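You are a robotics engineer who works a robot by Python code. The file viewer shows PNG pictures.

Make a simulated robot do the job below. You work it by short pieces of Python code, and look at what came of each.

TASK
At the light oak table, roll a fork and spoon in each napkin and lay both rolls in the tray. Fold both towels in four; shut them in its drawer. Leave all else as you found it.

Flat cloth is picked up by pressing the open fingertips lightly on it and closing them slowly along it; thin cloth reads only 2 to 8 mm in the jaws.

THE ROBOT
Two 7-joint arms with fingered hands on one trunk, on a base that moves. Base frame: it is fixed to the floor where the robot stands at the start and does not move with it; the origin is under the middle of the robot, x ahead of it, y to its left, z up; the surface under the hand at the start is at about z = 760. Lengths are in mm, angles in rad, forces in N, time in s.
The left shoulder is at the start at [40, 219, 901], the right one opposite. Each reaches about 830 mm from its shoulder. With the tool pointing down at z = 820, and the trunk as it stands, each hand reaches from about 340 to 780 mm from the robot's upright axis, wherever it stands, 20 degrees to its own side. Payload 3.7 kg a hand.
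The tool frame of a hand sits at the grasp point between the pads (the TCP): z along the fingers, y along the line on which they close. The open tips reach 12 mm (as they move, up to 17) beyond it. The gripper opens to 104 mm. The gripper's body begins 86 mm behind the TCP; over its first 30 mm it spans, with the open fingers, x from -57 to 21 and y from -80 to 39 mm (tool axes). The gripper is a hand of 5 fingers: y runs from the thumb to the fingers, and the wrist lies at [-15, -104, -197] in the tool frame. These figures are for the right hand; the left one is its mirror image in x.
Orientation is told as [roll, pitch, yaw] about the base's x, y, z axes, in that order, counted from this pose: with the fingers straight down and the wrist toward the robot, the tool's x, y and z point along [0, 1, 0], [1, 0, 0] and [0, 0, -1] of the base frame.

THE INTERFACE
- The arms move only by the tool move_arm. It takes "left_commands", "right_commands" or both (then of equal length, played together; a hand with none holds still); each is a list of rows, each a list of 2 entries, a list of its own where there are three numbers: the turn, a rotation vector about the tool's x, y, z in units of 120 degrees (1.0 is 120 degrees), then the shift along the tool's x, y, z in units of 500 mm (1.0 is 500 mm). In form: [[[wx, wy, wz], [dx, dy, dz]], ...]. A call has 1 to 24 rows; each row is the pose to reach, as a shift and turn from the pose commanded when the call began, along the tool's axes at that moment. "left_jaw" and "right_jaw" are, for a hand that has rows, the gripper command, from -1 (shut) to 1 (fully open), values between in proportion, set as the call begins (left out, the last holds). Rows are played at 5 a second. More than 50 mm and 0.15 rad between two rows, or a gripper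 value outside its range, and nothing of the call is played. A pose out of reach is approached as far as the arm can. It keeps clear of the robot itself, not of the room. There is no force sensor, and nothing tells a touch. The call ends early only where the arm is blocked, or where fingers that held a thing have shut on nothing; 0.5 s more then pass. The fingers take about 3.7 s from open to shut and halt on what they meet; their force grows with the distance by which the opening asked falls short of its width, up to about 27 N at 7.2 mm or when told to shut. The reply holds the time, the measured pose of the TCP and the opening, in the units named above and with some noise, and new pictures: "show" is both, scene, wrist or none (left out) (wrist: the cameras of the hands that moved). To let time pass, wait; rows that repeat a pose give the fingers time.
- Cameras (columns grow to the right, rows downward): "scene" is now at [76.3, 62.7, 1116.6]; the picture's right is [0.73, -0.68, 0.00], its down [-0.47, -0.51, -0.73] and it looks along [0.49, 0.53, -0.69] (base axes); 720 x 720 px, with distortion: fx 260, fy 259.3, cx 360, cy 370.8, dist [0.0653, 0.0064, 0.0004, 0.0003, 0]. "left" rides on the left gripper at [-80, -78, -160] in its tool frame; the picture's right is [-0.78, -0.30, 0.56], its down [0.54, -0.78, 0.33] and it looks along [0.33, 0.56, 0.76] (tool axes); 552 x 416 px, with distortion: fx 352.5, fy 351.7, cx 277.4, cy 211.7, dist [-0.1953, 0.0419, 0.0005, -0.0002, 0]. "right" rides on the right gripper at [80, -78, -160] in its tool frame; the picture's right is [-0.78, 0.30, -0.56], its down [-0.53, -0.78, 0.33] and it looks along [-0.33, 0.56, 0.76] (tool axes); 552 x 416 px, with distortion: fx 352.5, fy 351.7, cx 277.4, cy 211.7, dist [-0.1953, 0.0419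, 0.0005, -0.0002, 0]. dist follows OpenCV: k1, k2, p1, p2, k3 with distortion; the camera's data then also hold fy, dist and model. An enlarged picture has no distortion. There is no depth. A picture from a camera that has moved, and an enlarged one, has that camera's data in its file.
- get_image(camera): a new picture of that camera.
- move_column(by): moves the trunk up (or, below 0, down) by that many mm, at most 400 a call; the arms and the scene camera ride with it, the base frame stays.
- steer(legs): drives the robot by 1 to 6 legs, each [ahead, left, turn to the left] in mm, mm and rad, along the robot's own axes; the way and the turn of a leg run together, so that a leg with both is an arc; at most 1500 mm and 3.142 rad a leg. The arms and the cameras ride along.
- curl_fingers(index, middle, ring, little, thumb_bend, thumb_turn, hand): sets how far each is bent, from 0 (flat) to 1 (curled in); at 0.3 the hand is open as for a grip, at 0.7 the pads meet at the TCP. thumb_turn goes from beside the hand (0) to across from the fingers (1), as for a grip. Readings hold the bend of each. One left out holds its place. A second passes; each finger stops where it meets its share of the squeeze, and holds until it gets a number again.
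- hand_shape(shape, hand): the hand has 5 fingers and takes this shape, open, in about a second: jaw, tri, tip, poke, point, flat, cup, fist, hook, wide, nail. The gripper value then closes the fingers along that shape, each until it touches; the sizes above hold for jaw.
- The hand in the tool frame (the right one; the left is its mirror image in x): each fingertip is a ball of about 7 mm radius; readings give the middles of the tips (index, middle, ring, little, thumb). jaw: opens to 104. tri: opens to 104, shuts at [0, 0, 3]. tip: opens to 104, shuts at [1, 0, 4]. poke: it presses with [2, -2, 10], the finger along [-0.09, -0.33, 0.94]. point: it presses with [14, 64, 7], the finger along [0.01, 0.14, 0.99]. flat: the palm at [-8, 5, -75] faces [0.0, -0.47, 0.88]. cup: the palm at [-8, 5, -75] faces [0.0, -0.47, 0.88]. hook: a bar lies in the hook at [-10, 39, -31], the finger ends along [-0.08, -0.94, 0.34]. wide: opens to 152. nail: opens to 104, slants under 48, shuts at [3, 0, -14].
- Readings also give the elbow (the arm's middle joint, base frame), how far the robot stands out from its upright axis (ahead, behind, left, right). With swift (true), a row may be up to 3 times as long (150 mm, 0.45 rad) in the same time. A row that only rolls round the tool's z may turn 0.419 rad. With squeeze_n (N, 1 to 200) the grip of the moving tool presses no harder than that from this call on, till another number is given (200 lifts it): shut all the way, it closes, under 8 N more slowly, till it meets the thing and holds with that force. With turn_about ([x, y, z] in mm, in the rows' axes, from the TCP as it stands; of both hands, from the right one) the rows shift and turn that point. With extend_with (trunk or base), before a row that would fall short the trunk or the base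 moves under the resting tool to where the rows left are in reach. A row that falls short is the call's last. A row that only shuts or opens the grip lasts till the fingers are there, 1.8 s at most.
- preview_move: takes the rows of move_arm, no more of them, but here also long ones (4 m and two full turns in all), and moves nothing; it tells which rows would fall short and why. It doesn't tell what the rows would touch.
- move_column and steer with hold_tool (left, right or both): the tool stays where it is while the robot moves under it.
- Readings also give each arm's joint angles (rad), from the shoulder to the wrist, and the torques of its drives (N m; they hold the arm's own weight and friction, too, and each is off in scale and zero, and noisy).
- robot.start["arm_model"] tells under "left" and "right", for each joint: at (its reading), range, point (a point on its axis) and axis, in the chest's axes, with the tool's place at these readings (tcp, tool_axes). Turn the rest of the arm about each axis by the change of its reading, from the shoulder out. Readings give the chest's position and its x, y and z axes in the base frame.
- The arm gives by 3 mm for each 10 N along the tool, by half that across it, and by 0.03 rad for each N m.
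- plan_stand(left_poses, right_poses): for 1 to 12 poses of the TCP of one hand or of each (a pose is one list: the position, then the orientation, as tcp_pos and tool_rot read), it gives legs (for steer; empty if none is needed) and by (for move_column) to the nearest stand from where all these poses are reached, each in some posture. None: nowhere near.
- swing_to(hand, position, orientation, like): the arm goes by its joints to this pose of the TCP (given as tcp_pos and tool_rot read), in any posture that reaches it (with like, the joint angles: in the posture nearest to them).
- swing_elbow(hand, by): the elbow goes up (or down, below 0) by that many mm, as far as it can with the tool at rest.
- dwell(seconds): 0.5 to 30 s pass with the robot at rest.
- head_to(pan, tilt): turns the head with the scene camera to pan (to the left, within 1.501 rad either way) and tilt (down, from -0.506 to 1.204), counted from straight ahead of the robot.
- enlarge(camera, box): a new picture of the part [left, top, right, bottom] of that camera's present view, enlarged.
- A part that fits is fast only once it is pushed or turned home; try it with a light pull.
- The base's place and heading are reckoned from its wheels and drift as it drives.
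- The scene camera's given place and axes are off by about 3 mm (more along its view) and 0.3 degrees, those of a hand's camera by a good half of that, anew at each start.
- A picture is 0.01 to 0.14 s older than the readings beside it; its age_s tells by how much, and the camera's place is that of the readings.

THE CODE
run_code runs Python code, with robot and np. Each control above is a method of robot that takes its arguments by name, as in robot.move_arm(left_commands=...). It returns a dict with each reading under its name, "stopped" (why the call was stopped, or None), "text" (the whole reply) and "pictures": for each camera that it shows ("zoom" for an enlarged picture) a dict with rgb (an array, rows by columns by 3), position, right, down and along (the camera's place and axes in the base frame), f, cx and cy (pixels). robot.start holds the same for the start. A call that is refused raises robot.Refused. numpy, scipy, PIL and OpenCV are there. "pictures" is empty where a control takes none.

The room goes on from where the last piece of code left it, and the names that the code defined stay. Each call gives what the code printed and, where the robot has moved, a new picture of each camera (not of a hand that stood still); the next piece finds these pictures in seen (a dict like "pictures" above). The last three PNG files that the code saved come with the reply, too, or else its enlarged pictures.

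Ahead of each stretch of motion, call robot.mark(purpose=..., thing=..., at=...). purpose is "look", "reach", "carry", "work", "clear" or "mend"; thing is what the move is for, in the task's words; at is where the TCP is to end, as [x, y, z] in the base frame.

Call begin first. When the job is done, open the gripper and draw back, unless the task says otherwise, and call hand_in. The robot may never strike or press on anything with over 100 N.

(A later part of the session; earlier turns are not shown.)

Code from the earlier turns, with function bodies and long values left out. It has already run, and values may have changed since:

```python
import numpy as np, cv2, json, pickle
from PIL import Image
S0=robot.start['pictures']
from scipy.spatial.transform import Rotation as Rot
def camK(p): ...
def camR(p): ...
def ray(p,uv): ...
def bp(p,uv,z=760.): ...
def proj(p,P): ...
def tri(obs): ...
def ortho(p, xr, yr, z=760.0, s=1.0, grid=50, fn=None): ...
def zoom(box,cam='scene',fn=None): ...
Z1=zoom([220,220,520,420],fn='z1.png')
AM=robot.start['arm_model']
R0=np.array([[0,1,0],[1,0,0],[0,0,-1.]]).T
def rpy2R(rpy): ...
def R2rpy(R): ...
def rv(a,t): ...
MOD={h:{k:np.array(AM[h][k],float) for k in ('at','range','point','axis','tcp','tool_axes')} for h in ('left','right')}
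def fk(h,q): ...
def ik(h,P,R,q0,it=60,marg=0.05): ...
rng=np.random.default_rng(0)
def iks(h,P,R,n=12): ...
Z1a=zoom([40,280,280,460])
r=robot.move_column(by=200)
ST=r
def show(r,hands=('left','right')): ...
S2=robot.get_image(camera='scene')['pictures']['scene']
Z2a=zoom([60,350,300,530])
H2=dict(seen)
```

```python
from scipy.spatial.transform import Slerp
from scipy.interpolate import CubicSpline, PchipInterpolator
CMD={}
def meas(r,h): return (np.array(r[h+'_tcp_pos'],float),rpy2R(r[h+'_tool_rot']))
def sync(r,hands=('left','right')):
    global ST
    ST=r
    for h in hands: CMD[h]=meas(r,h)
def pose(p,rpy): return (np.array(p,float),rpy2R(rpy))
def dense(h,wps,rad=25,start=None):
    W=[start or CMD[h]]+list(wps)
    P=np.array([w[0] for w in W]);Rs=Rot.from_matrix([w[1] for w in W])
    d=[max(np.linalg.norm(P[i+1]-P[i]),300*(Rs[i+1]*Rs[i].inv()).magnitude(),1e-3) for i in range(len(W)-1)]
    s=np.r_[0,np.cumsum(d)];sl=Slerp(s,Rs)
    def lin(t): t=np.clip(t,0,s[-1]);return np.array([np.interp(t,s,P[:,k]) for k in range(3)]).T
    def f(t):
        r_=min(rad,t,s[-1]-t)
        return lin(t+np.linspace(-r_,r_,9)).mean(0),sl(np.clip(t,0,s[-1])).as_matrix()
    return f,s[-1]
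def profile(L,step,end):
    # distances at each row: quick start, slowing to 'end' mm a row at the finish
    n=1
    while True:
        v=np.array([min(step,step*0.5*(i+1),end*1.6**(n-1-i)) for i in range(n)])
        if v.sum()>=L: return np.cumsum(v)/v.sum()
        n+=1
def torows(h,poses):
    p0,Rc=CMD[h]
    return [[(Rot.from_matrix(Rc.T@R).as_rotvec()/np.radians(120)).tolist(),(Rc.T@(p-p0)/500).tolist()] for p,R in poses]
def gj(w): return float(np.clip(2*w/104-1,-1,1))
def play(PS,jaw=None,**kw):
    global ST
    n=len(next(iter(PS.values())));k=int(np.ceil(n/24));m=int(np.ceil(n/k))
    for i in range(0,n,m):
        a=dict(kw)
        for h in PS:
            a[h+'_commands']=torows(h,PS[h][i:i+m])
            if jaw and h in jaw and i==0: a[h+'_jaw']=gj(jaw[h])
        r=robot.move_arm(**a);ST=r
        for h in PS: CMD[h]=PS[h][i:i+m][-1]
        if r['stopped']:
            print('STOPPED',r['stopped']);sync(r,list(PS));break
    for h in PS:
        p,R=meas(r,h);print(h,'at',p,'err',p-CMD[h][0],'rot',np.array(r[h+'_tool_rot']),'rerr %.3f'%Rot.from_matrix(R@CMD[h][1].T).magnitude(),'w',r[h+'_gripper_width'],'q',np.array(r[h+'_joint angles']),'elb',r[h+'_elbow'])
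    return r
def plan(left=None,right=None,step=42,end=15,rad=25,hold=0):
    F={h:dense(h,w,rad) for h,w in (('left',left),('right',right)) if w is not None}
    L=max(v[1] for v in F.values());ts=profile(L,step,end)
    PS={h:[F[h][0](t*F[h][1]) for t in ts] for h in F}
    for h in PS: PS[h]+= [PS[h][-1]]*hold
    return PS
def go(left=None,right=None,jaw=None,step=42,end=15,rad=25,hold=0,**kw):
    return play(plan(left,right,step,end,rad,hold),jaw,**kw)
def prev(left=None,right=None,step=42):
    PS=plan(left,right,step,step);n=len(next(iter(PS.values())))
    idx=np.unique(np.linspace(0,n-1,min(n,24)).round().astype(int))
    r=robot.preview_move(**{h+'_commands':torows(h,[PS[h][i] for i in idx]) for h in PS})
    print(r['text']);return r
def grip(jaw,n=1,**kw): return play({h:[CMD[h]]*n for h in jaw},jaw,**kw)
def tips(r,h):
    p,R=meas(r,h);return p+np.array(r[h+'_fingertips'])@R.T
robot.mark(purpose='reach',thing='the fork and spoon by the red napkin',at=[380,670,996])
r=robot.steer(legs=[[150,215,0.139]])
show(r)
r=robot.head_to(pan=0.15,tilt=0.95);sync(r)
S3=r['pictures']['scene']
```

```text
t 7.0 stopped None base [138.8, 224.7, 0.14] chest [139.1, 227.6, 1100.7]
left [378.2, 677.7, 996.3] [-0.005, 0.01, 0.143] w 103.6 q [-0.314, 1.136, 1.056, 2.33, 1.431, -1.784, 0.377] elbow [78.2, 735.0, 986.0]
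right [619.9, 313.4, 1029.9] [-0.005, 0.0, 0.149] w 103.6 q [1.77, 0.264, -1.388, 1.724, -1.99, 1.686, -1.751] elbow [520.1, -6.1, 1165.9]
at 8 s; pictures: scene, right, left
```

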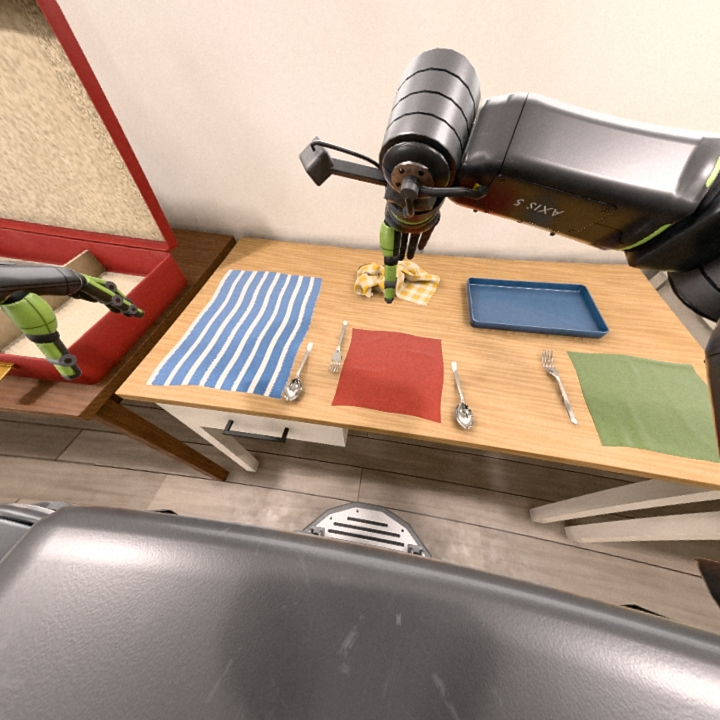

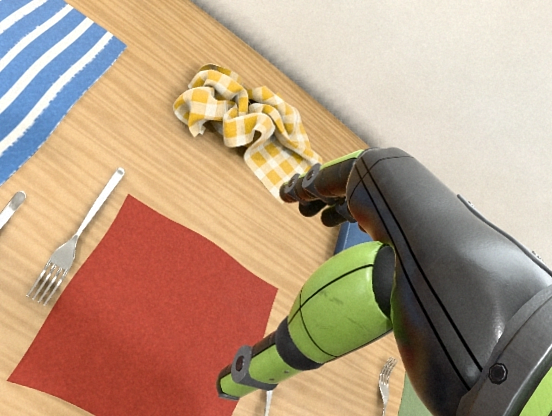

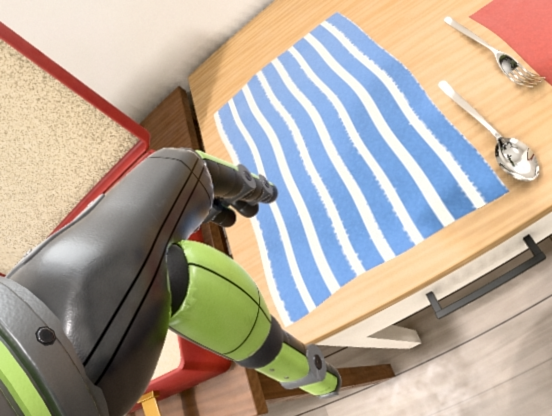

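```python
RT=Rot.from_euler('z',0.14).as_matrix()
def tp(p):
    q=dict(p)
    for k in ('position','right','down','along'): q[k]=RT.T@np.array(p[k],float)
    return q
def meas(r,h): return (RT.T@np.array(r[h+'_tcp_pos'],float),RT.T@rpy2R(r[h+'_tool_rot']))
def zoom(box,cam='scene',fn=None):
    p=tp(robot.enlarge(camera=cam,box=list(map(int,box)))['pictures']['zoom'])
    if fn: Image.fromarray(p['rgb']).save(fn)
    return p
def snap(cam='scene'): return tp(robot.get_image(camera=cam)['pictures'][cam])
def zat(P,half,cam='scene',fn=None):
    p=snap(cam);c=proj(p,np.array(P,float));H,W=p['rgb'].shape[:2]
    x=np.clip(c[0],half,W-half);y=np.clip(c[1],half,H-half)
    return zoom([x-half,y-half,x+half,y+half],cam,fn)
def mark(purpose,thing,at): robot.mark(purpose=purpose,thing=thing,at=[float(round(v)) for v in RT@np.array(at,float)])
def save(fn,*ims):
    ims=[i['rgb'] if isinstance(i,dict) else i for i in ims];H=max(i.shape[0] for i in ims)
    Image.fromarray(np.hstack([np.pad(i,((0,H-i.shape[0]),(0,0),(0,0))) for i in ims])).save(fn)
def chest(r=None):
    r=r or ST;return RT.T@np.array(r['chest position']),RT.T@np.array(r['chest axes']).T
def play(PS,jaw=None,**kw):
    global ST
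    n=len(next(iter(PS.values())));k=int(np.ceil(n/24));m=int(np.ceil(n/k))
    for i in range(0,n,m):
        a=dict(kw)
        for h in PS:
            a[h+'_commands']=torows(h,PS[h][i:i+m])
            if jaw and h in jaw and i==0: a[h+'_jaw']=gj(jaw[h])
        r=robot.move_arm(**a);ST=r
        for h in PS: CMD[h]=PS[h][i:i+m][-1]
        if r['stopped']:
            print('STOPPED',r['stopped']);print(r['text'][:600]);sync(r,list(PS));break
    for h in PS:
        p,R=meas(r,h);print(h,'at',p,'err',p-CMD[h][0],'rpy',R2rpy(R),'rerr',1000*Rot.from_matrix(R@CMD[h][1].T).as_rotvec().round(3),'w',r[h+'_gripper_width'],'q',np.array(r[h+'_joint angles']),'elb',RT.T@r[h+'_elbow'])
    return r
sync(ST)
print(CMD, chest())
S3=tp(S3);H3={k:tp(v) for k,v in seen.items()}
Z3=zoom([270,305,390,425]);Z3b=zoom([320,305,480,445])
save('a.png',Z3,Z3b)
ZL=zoom([400,0,552,200],'left');ZR=zoom([0,150,170,320],'right')
save('b.png',ZL,ZR)
ortho(S3,(450,1200),(-560,900),z=761,s=1.0,grid=100,fn='o0.png');
```

```text
{'left': (array([468.59, 617.76, 996.8 ]), array([[-0.  ,  1.  , -0.01],
       [ 1.  ,  0.  , -0.  ],
       [-0.  , -0.01, -1.  ]])), 'right': (array([ 657.05,  223.  , 1030.3 ]), array([[-0.01,  1.  ,  0.  ],
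       [ 1.  ,  0.01, -0.  ],
       [-0.  ,  0.  , -1.  ]]))} (array([ 169.13,  204.8 , 1100.7 ]), array([[ 1., -0.,  0.],
       [ 0.,  1.,  0.],
       [-0., -0.,  1.]]))
at 8 s; pictures: a.png, b.png, o0.png
```

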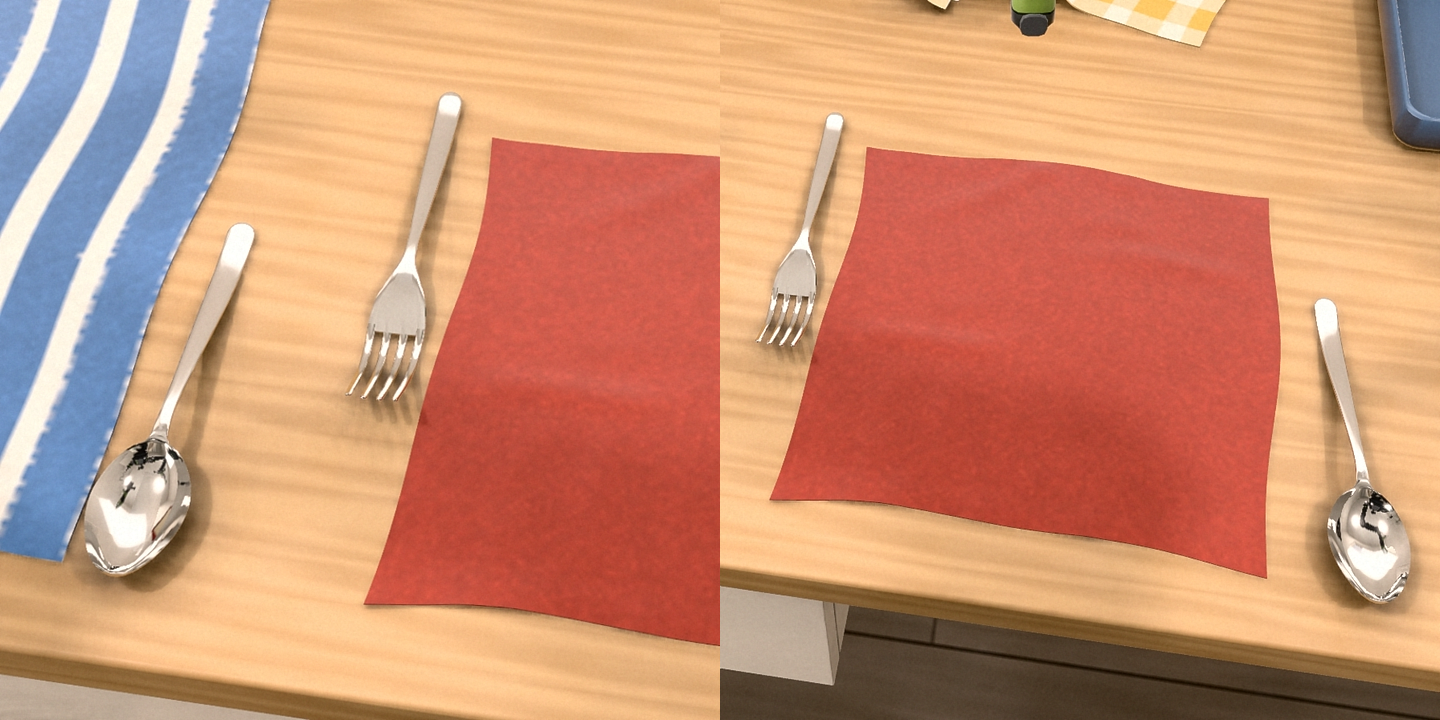

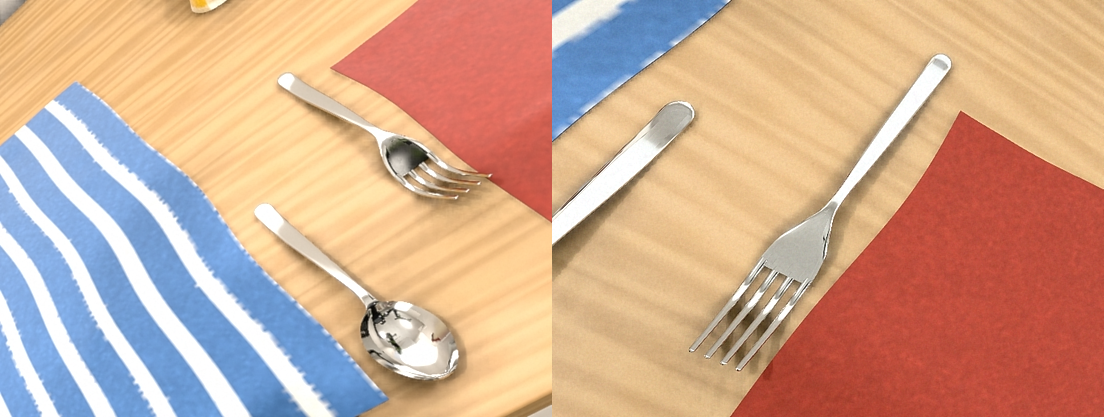

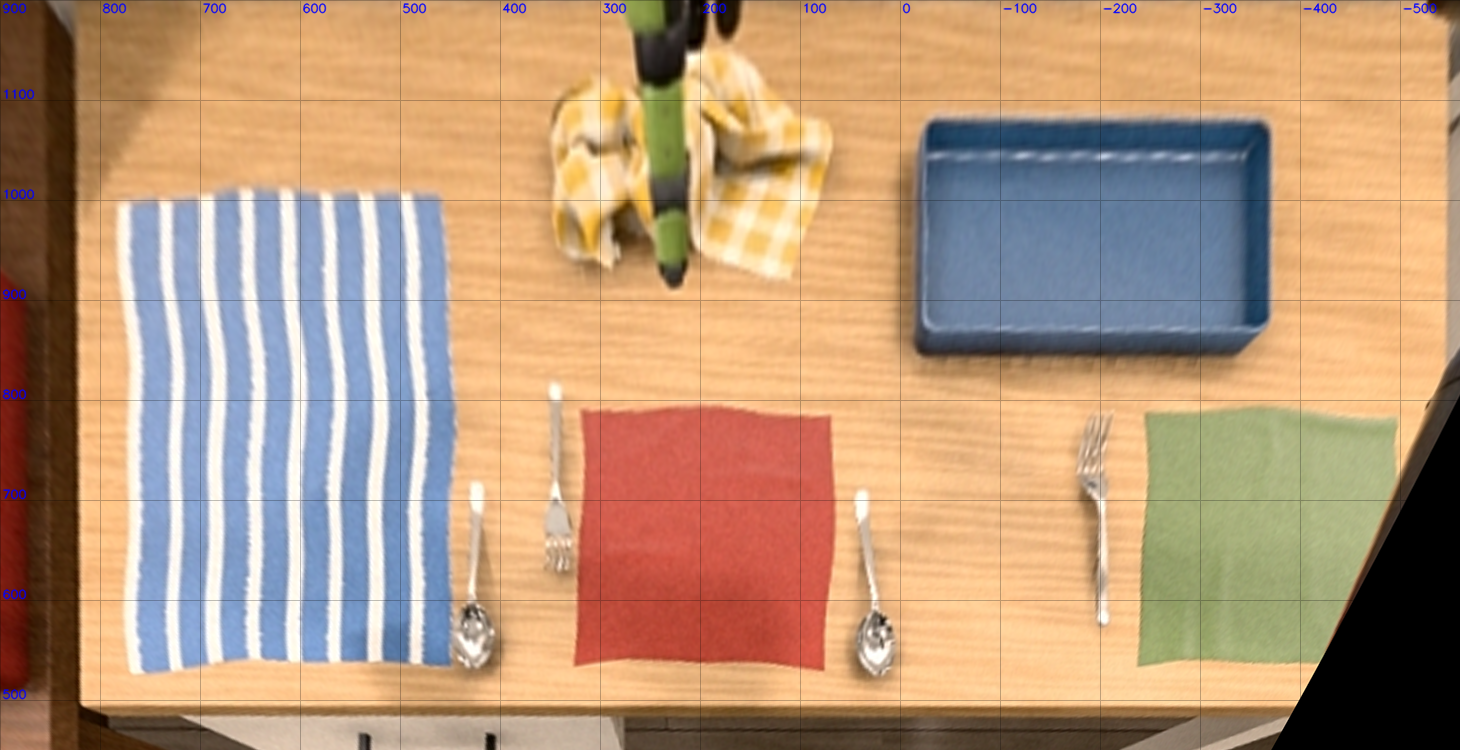

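```python
pts={'FL':((492,138),(330,68),(961,111)),'ftail':((450,95),(279,76),(945,56)),'fneck':((410,258),(381,135),(835,205)),'tine1':((347,396),(456,198),(689,351)),'tine4':((394,400),(491,176),(738,371)),'stail':((241,224),(257,208),(690,105)),'sneck':((161,430),(368,299),None),'stip':((108,575),(447,375),None),'blue NR':((63,561),(387,402),None)}
for n,(a,b,c) in pts.items():
    s=n+' SL '+str(tri([(Z3,a),(ZL,b)])[0])
    if c: s+=' SR '+str(tri([(Z3,a),(ZR,(c[0]-552,c[1]))])[0])
    print(s,' scene@761',bp(Z3,a,761),'L@761',bp(ZL,b,761))
for n,a in dict(NL=(770,499),NR=(1267,578),FR=(1269,199),FL=(867,147)).items(): print(n,bp(Z3b,(a[0]-720,a[1]),761))
```

```text
FL SL [781.23 318.87 758.82] SR [776.48 317.43 773.22]  scene@761 [788.63 319.18 761.  ] L@761 [769.76 322.79 761.  ]
ftail SL [806.91 343.9  759.48] SR [800.   341.91 774.91]  scene@761 [814.45 344.56 761.  ] L@761 [796.3  346.86 761.  ]
fneck SL [691.82 340.51 770.18] SR [695.25 339.26 776.95]  scene@761 [708.42 343.09 761.  ] L@761 [690.02 338.67 761.  ]
tine1 SL [611.18 349.58 779.17] SR [610.95 347.5  787.63]  scene@761 [629.08 354.23 761.  ] L@761 [616.16 342.47 761.  ]
tine4 SL [611.4  330.13 779.53] SR [611.23 327.81 788.74]  scene@761 [630.1 334.1 761. ] L@761 [616.09 322.23 761.  ]
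stail SL [706.94 422.41 762.61] SR [705.2  417.52 774.58]  scene@761 [716.59 424.05 761.  ] L@761 [700.16 423.59 761.  ]
sneck SL [583.95 420.08 778.91]  scene@761 [600.13 427.13 761.  ] L@761 [588.07 415.93 761.  ]
stip SL [517.69 420.58 779.91]  scene@761 [530.48 427.7  761.  ] L@761 [520.61 415.83 761.  ]
blue NR SL [527.7  446.83 762.86]  scene@761 [533.81 447.18 761.  ] L@761 [523.43 447.95 761.  ]
NL [533.8  325.64 761.  ]
NR [528.54  74.81 761.  ]
FR [782.99  67.29 761.  ]
FL [788.82 318.88 761.  ]
at 8 s; pictures: none, as the robot has not moved
```

```python
PI=np.pi
L1=[pose([640,420,920],[0,0,-1.2]),pose([706,341,850],[0,0,-PI/2])]
R1=[pose([570,-20,900],[0,0,0.5])]
prev(left=L1,right=R1)
```

```text
every row is in reach
left fingertips at the last pose, as now bent (base frame): [[653.0, 376.0, 848.0], [670.0, 378.0, 847.0], [687.0, 379.0, 851.0], [701.0, 384.0, 870.0], [642.0, 493.0, 849.0]]
right fingertips at the last pose, as now bent (base frame): [[609.0, 98.0, 898.0], [620.0, 85.0, 897.0], [631.0, 71.0, 901.0], [638.0, 58.0, 920.0], [519.0, 23.0, 899.0]]
at 8 s; pictures: scene
```

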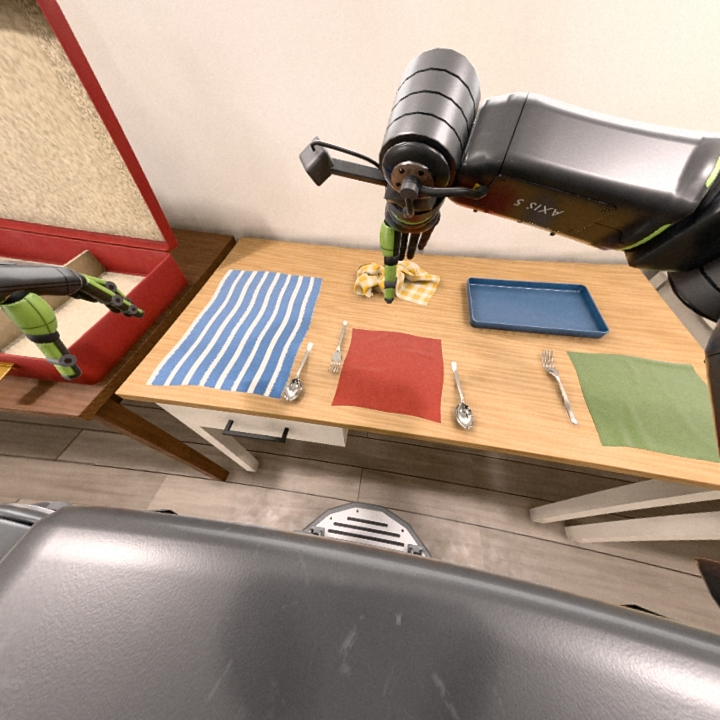

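```python
mark('reach','the fork by the red napkin',[706,341,850])
r=robot.hand_shape(shape='tri',hand='left');print(r['left_fingertips'],r['left_gripper_width'])
r=go(left=L1,right=R1,jaw={'left':36,'right':50},end=25,rad=60)
print(r['left_fingertips'],r['right_fingertips'],r['left_bend'],r['right_bend'],r['chest position'])
HL1=snap('left');ZL1=zoom([180,60,400,280],'left');ZS=zat([706,341,800],70)
save('a.png',ZL1,ZS)
```

```text
[[-9.0, 57.5, 2.7], [9.2, 58.5, 4.1], [25.1, -8.0, -49.8], [37.4, -8.2, -56.4], [-0.3, -60.2, 2.4]] 101.9
left at [704.89 339.66 850.9 ] err [-1.11 -1.34  0.9 ] rpy [-0.   -0.   -1.57] rerr [-2.  4. -0.] w 34.7 q [ 1.02  0.47 -0.7   1.27  1.46 -1.59 -1.01] elb [460.82 554.02 961.9 ]
right at [568.87 -20.78 901.  ] err [-1.13 -0.78  1.  ] rpy [ 0.  -0.   0.5] rerr [ 4. -3. -1.] w 49.8 q [ 1.41  1.32 -1.4   2.32 -1.93  1.04 -2.56] elb [ 305.52 -318.65 1088.9 ]
[[-8.6, 24.4, 4.4], [8.7, 25.2, 4.8], [25.4, -6.9, -55.2], [35.9, -8.0, -60.8], [0.1, -25.7, 3.0]] [[6.8, 31.6, 4.1], [-11.7, 31.8, 4.2], [-26.9, 33.2, 0.3], [-42.3, 34.2, -11.7], [0.8, -33.1, 2.9]] [0.56, 0.57, 0.95, 0.96, 0.57, 1.0] [0.51, 0.51, 0.51, 0.51, 0.51, 1.0] [140.1, 223.8, 1100.8]
at 14 s; pictures: scene, right, left, a.png
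```

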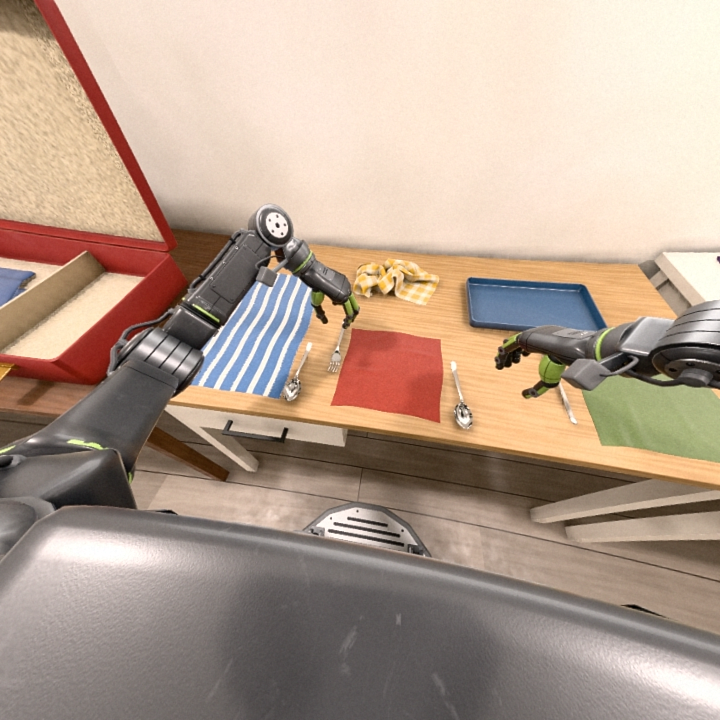

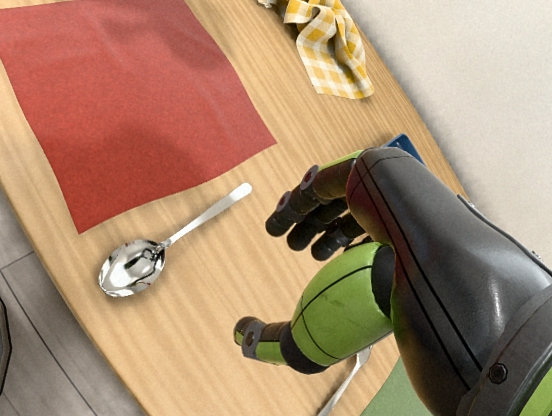

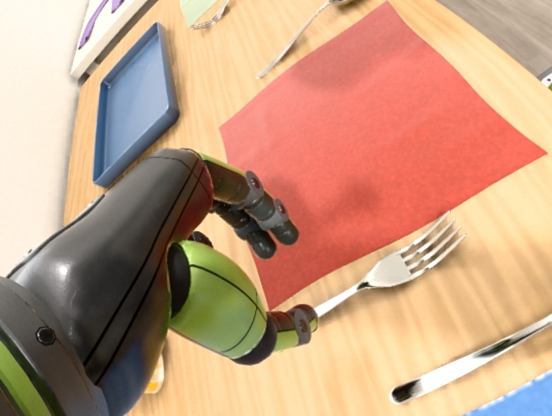

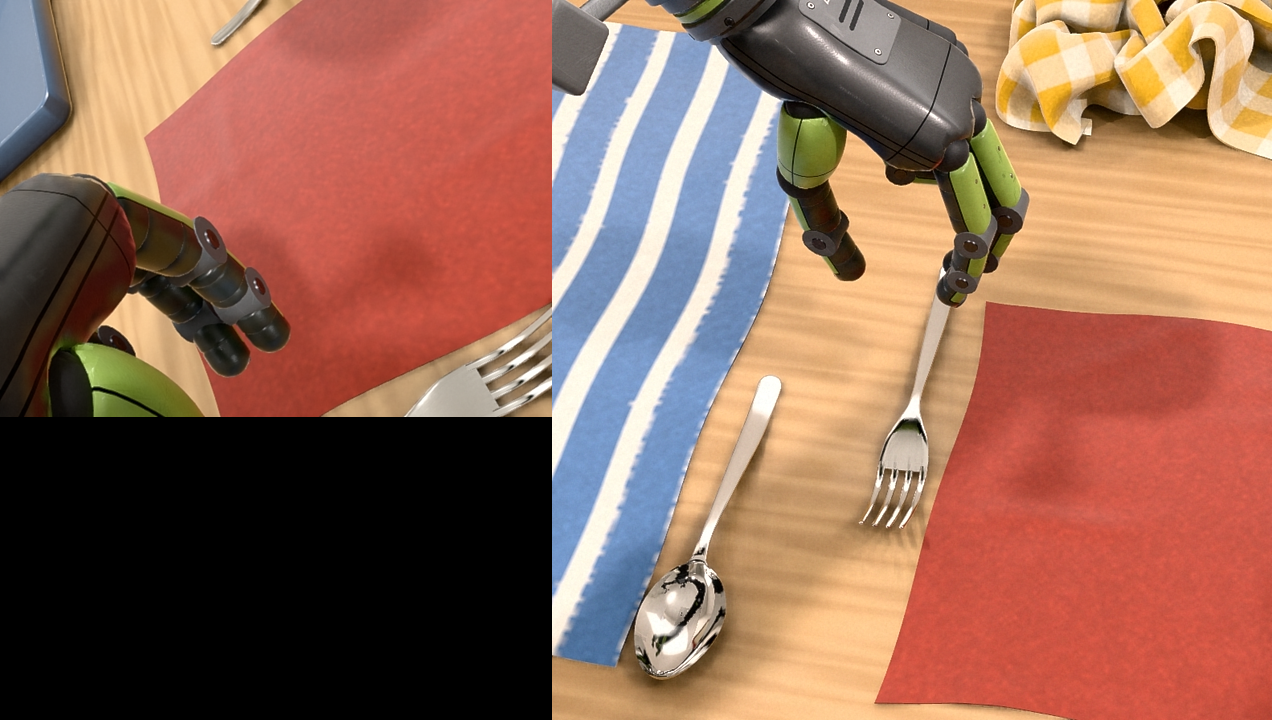

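```python
HR1=snap('right')
tl=tips(ST,'left')
print('tips',tl)
print('in ZS',proj(ZS,tl[[0,1,4]])+[552,0],'in ZL1',proj(ZL1,tl[[0,1]]))
for z in (750,755,760,765,770):
    c=bp(HL1,[(547,154),(388,1),(219,128),(269,310)],z)
    print(z,c[:,:2].ravel(),np.linalg.norm(c-np.roll(c,1,0),axis=1))
    c=bp(Z3b,[(50,499),(547,578),(549,199),(147,147)],z)
    print('   sc',c[:,:2].ravel(),np.linalg.norm(c-np.roll(c,1,0),axis=1))
print('neck',[bp(HL1,(358,287),z) for z in (765,770,775)], bp(HL1,(318,312),768))
print('R',bp(HR1,[(78,235),(277,143)],760),bp(HR1,[(78,235),(277,143)],765))
```

```text
tips [[696.27 315.25 846.58]
 [713.57 314.45 846.12]
 [730.52 346.67 905.98]
 [741.04 347.77 911.54]
 [704.99 365.35 847.85]]
in ZS [[955.3  312.62]
 [963.69 287.46]
 [854.6  285.99]] in ZL1 [[270.08 333.29]
 [229.74 357.91]]
750 [524.75 319.53 520.09  69.98 774.25  62.45 781.22 310.74] [256.62 249.59 254.27 248.39]
   sc [539.34 327.86 533.98  71.93 793.6   64.25 799.56 320.97] [260.31 255.98 259.73 256.79]
755 [526.67 321.4  522.1   76.62 771.41  69.23 778.24 312.78] [251.72 244.83 249.42 243.65]
   sc [536.82 326.85 531.51  73.24 788.78  65.63 794.68 320.02] [257.95 253.66 257.38 254.46]
760 [528.59 323.28 524.1   83.25 768.56  76.01 775.27 314.82] [246.83 240.07 244.57 238.91]
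   sc [534.3  325.84 529.04  74.55 783.95  67.01 789.8  319.07] [255.59 251.35 255.03 252.13]
765 [530.5  325.15 526.11  89.89 765.72  82.78 772.29 316.86] [241.93 235.31 239.72 234.17]
   sc [531.78 324.83 526.57  75.86 779.13  68.39 784.92 318.13] [253.23 249.03 252.67 249.8 ]
770 [532.42 327.02 528.11  96.52 762.88  89.56 769.32 318.9 ] [237.03 230.54 234.87 229.43]
   sc [529.26 323.82 524.09  77.17 774.31  69.77 780.04 317.18] [250.87 246.71 250.32 247.48]
neck [array([693.57, 335.93, 765.  ]), array([692.18, 337.59, 770.  ]), array([690.8 , 339.24, 775.  ])] [729.65 339.21 768.  ]
R [[526.01  77.41 760.  ]
 [780.09  73.12 760.  ]] [[524.95  76.32 765.  ]
 [774.81  72.1  765.  ]]
at 14 s; pictures: none, as the robot has not moved
```

```python
mark('reach','the fork by the red napkin',[709,338,768])
r=go(left=[pose([709,338,785],[0,0,-PI/2])],jaw={'left':28},step=30,end=12)
HL2=snap('left');ZS=zat([706,341,775],45);ZL2=zoom([200,120,460,380],'left')
save('a.png',ZL2,ZS);print(r['left_fingertips'],r['left_joint torques'])
```

```text
left at [708.24 336.16 786.  ] err [-0.76 -1.84  1.  ] rpy [-0.   -0.   -1.57] rerr [-2.  4. -0.] w 28.0 q [ 0.93  0.44 -0.72  1.19  1.42 -1.49 -1.12] elb [451.4  545.24 939.  ]
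[[-7.4, 20.6, 4.3], [9.4, 19.8, 3.2], [25.4, -6.9, -55.2], [36.3, -8.2, -62.2], [0.1, -22.6, 2.9]] [11.44, 4.49, 3.75, 5.36, 0.72, 0.0, 0.03]
at 15 s; pictures: scene, left, a.png
```

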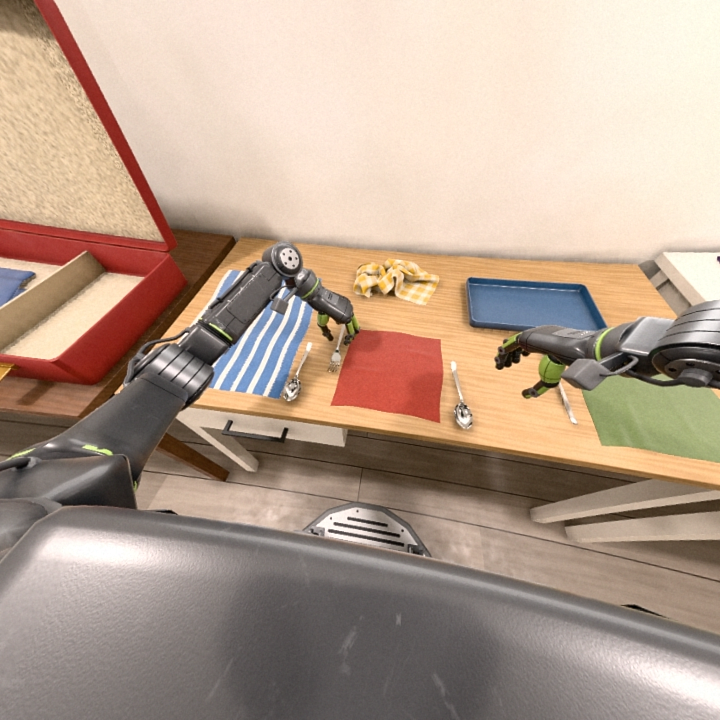

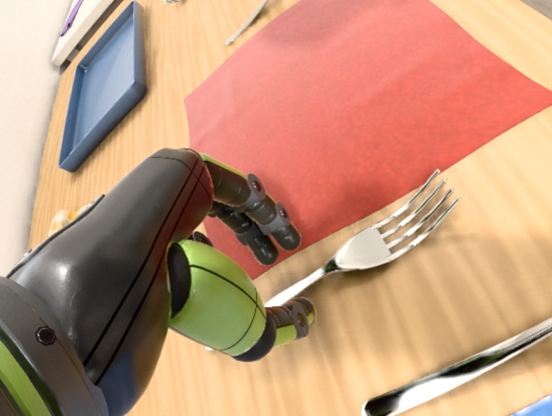

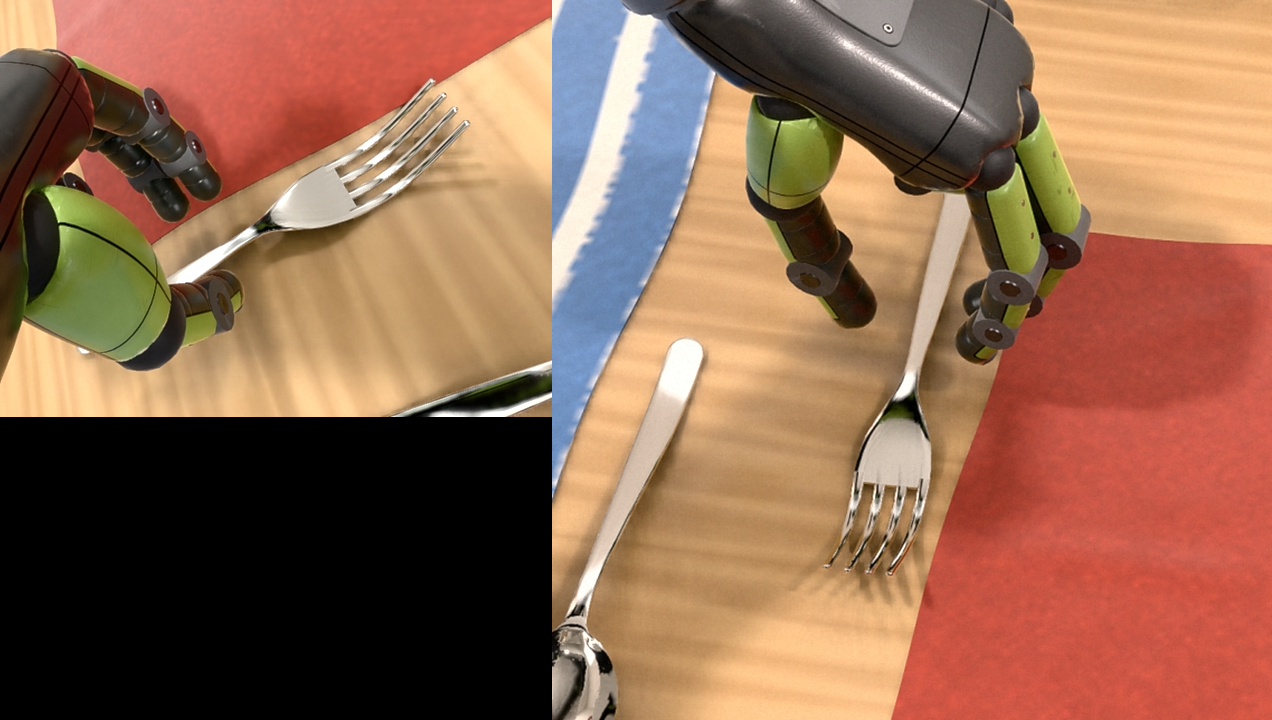

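```python
def sweep(p1,p2,xr,yr,zs):
    out=[]
    for z in zs:
        a=ortho(p1,xr,yr,z,1.5,0).astype(np.float32);b=ortho(p2,xr,yr,z,1.5,0).astype(np.float32)
        m=(a.sum(2)>0)&(b.sum(2)>0);m=cv2.erode(m.astype(np.uint8),np.ones((21,21)))>0
        f=lambda i:(cv2.GaussianBlur(i,(0,0),1.2)-cv2.GaussianBlur(i,(0,0),5))[m].ravel()
        out.append(np.corrcoef(f(a),f(b))[0,1])
    return zs[int(np.argmax(out))],round(max(out),2)
zs=np.arange(745,780,0.5)
print('napkin edge',sweep(HL1,HL2,(520,600),(290,350),zs))
print('napkin far',sweep(HL1,HL2,(700,800),(50,130),zs))
print('wood',sweep(HL1,HL2,(640,700),(360,400),zs))
print('neck',sweep(HL1,HL2,(685,715),(328,346),zs))
print('tail',sweep(HL1,HL2,(680,710),(405,435),zs))
print(tri([(HL1,(450,210)),(ZL2,(433,80))]),tri([(HL1,(465,236)),(ZL2,(467,122))]),tri([(HL1,(358,287)),(ZL2,(261,227))]))
print('spoon tail',tri([(HL1,(392,398)),(HL2,(364,409))]))
save('a.png',ortho(HL1,(560,800),(250,450),765,2.5,20),ortho(HL2,(560,800),(250,450),765,2.5,20))
```

```text
napkin edge (np.float64(759.0), np.float64(0.99))
napkin far (np.float64(756.0), np.float64(0.49))
wood (np.float64(757.5), np.float64(0.79))
neck (np.float64(772.5), np.float64(0.85))
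tail (np.float64(746.0), np.float64(0.73))
(array([609.01, 323.9 , 772.8 ]), [0.26474662781560887, 0.2647466278154966]) (array([611.27, 350.95, 791.88]), [0.022295071989498316, 0.022295071989457325]) (array([694.69, 332.46, 756.65]), [1.3800451185666542, 1.3800451185665592])
spoon tail (array([708.68, 414.67, 748.  ]), [1.6001697994040336, 1.6001697994042152])
at 15 s; pictures: a.png
```

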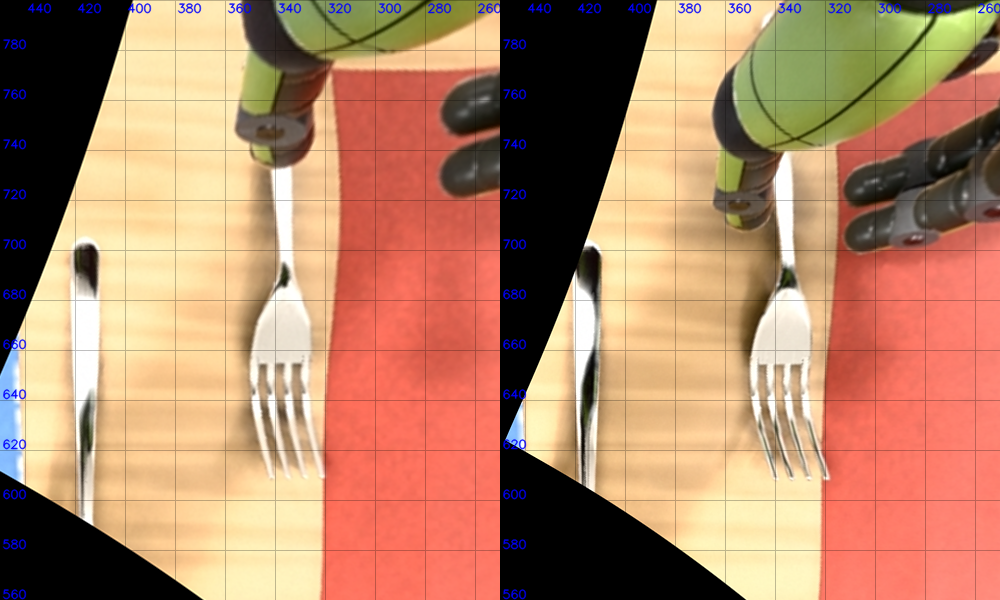

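```python
r=go(left=[pose([709,340,769.5],[0,0,-PI/2])],jaw={'left':21},step=12,end=5)
print(r['left_fingertips'],r['left_joint torques'])
r=grip({'left':0},squeeze_n=14)
print(r['left_fingertips'],r['left_joint torques'],r['clock'])
ZS=zat([706,341,775],45);ZL2=zoom([200,120,460,380],'left')
save('a.png',ZL2,ZS)
```

```text
left at [707.46 338.49 770.9 ] err [-1.54 -1.51  1.4 ] rpy [-0.   -0.   -1.57] rerr [-3.  4. -2.] w 21.0 q [ 0.91  0.43 -0.72  1.17  1.41 -1.48 -1.15] elb [448.31 544.77 933.1 ]
[[-7.6, 16.2, 4.3], [9.1, 17.9, 3.7], [25.4, -6.9, -55.2], [37.0, -8.1, -61.7], [0.0, -18.2, 3.0]] [11.3, 4.02, 3.89, 6.26, 0.61, 0.1, 0.09]
left at [708.42 338.86 773.8 ] err [-0.58 -1.14  4.3 ] rpy [ 0.   -0.   -1.57] rerr [-4.  0. -0.] w 0.8 q [ 0.92  0.43 -0.72  1.17  1.41 -1.48 -1.15] elb [448.32 544.87 935.2 ]
[[-7.3, 5.9, 3.0], [8.6, 6.3, 2.9], [25.0, -7.0, -59.9], [35.9, -7.9, -66.5], [0.2, -3.4, 1.1]] [9.28, 2.62, 2.98, 4.09, 0.32, -0.21, 0.09] 17.8
at 18 s; pictures: scene, left, a.png
```

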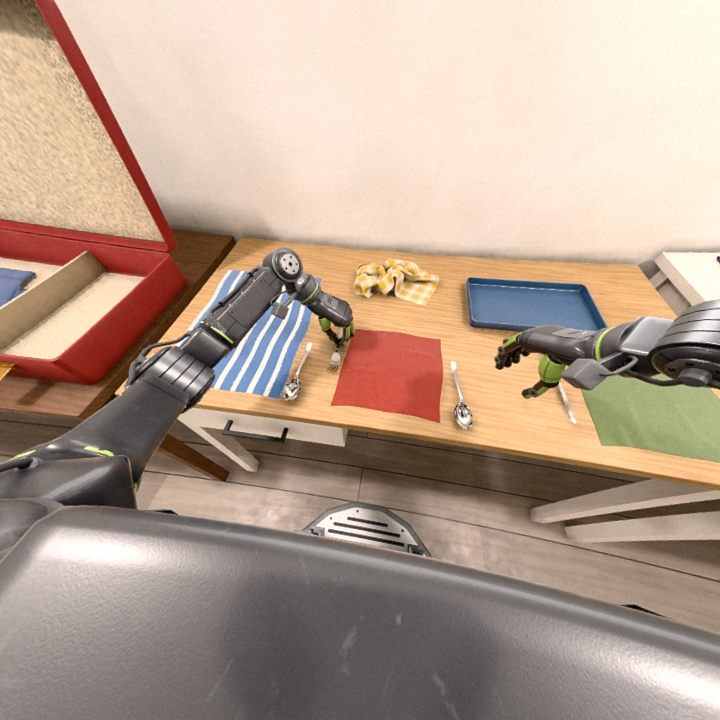

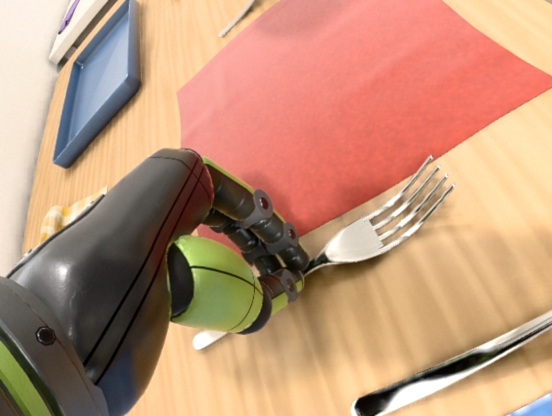

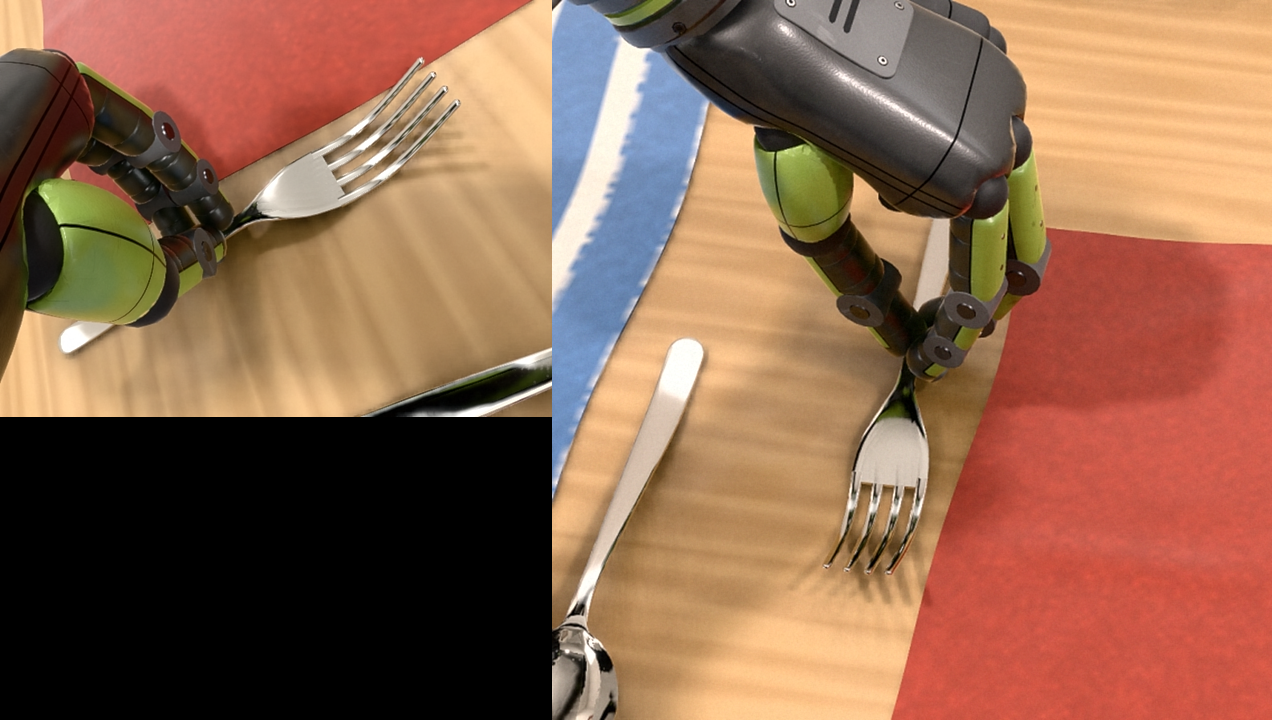

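```python
mark('mend','the fork by the red napkin',[709,340,764])
r=go(left=[pose([709,340,771],[0,0,-PI/2])],jaw={'left':21},hold=3)
print(r['left_fingertips'],r['left_joint torques'])
r=go(left=[pose([709,340,763],[0,0,-PI/2])],step=6,end=3)
print(r['left_fingertips'],r['left_joint torques'])
ZS=zat([706,341,775],45);ZL2=zoom([200,120,460,380],'left')
save('a.png',ZL2,ZS)
```

```text
left at [708.02 338.21 772.5 ] err [-0.98 -1.79  1.5 ] rpy [-0.   -0.   -1.57] rerr [-2.  3. -2.] w 22.7 q [ 0.92  0.43 -0.72  1.17  1.41 -1.48 -1.15] elb [448.18 543.88 934.  ]
[[-9.1, 17.6, 4.4], [8.7, 18.0, 4.0], [24.5, -7.0, -56.2], [36.4, -7.7, -62.6], [-0.4, -20.4, 3.4]] [10.78, 4.2, 4.37, 5.76, 0.73, 0.08, 0.07]
left at [708.7  338.72 767.9 ] err [-0.3  -1.28  4.9 ] rpy [ 0.   -0.   -1.57] rerr [-2.  0. -0.] w 22.7 q [ 0.91  0.43 -0.73  1.15  1.41 -1.47 -1.16] elb [448.22 542.76 933.  ]
[[-9.1, 17.6, 4.4], [8.7, 18.0, 4.0], [25.0, -7.0, -54.7], [36.4, -7.7, -62.6], [-0.1, -18.7, 2.9]] [9.68, 1.99, 2.67, 3.91, 0.33, 0.03, -0.02]
at 20 s; pictures: scene, left, a.png
```

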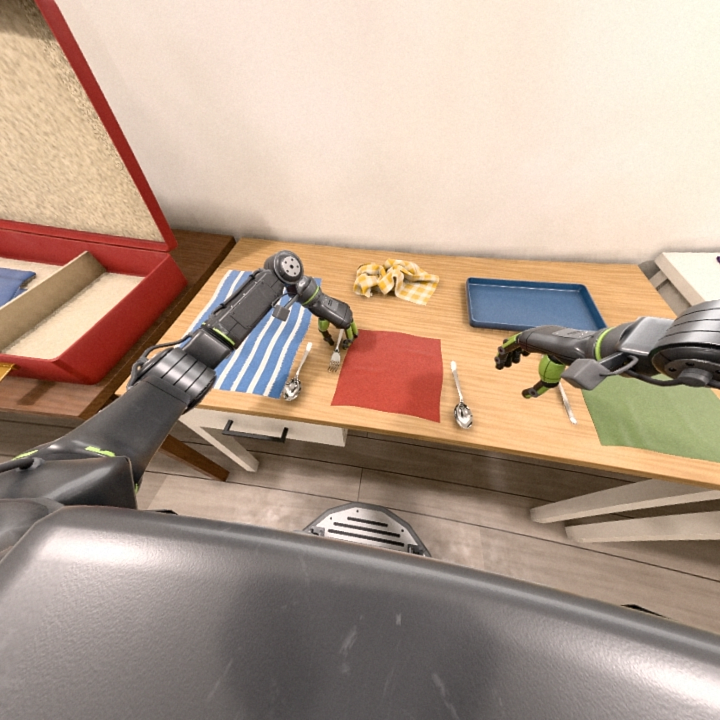

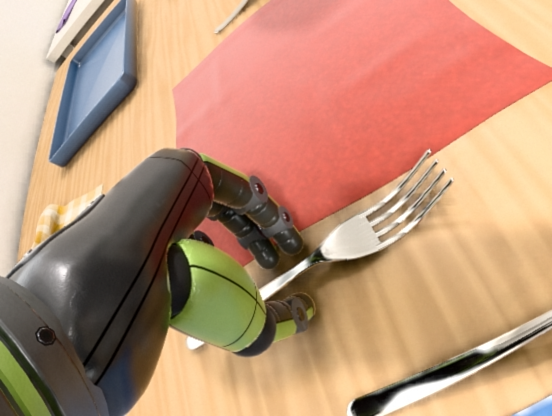

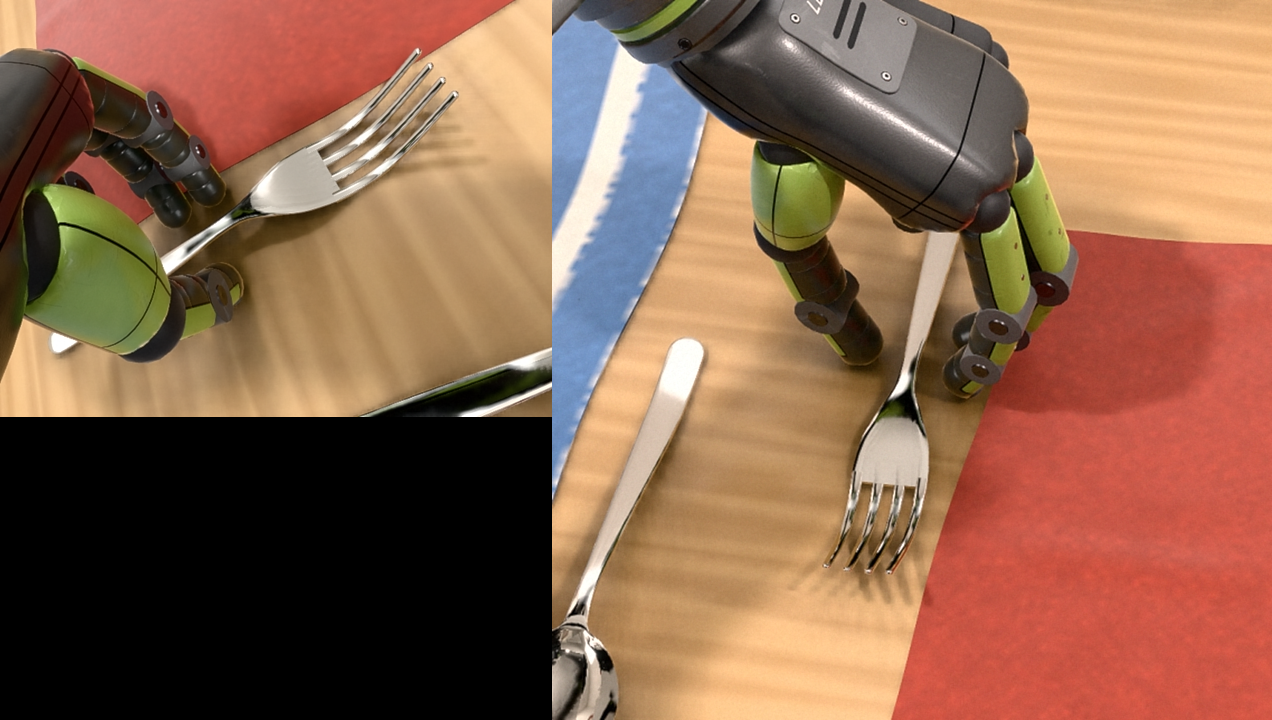

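```python
mark('reach','the fork by the red napkin',[709,340,765])
r=go(left=[pose([709,339.5,764.5],[0,0,-PI/2])],jaw={'left':0},squeeze_n=8,hold=0)
print(r['left_fingertips'],r['left_joint torques'],r['clock'])
if r['left_gripper_width']>12:
    r=grip({'left':0});print(r['left_fingertips'],r['clock'])
ZS=zat([706,341,775],45);ZL2=zoom([200,120,460,380],'left')
save('a.png',ZL2,ZS)
```

```text
left at [708.43 338.25 768.4 ] err [-0.57 -1.25  3.9 ] rpy [ 0.    0.   -1.57] rerr [ 2. -0. -0.] w 9.8 q [ 0.91  0.43 -0.73  1.16  1.4  -1.47 -1.15] elb [448.22 542.76 933.  ]
[[-8.7, 12.0, 3.7], [9.5, 11.4, 3.6], [25.0, -7.0, -54.7], [36.4, -7.7, -62.6], [-0.5, -15.2, 5.0]] [10.15, 2.37, 2.98, 4.44, 0.67, 0.07, -0.1] 20.4
at 20 s; pictures: scene, left, a.png
```

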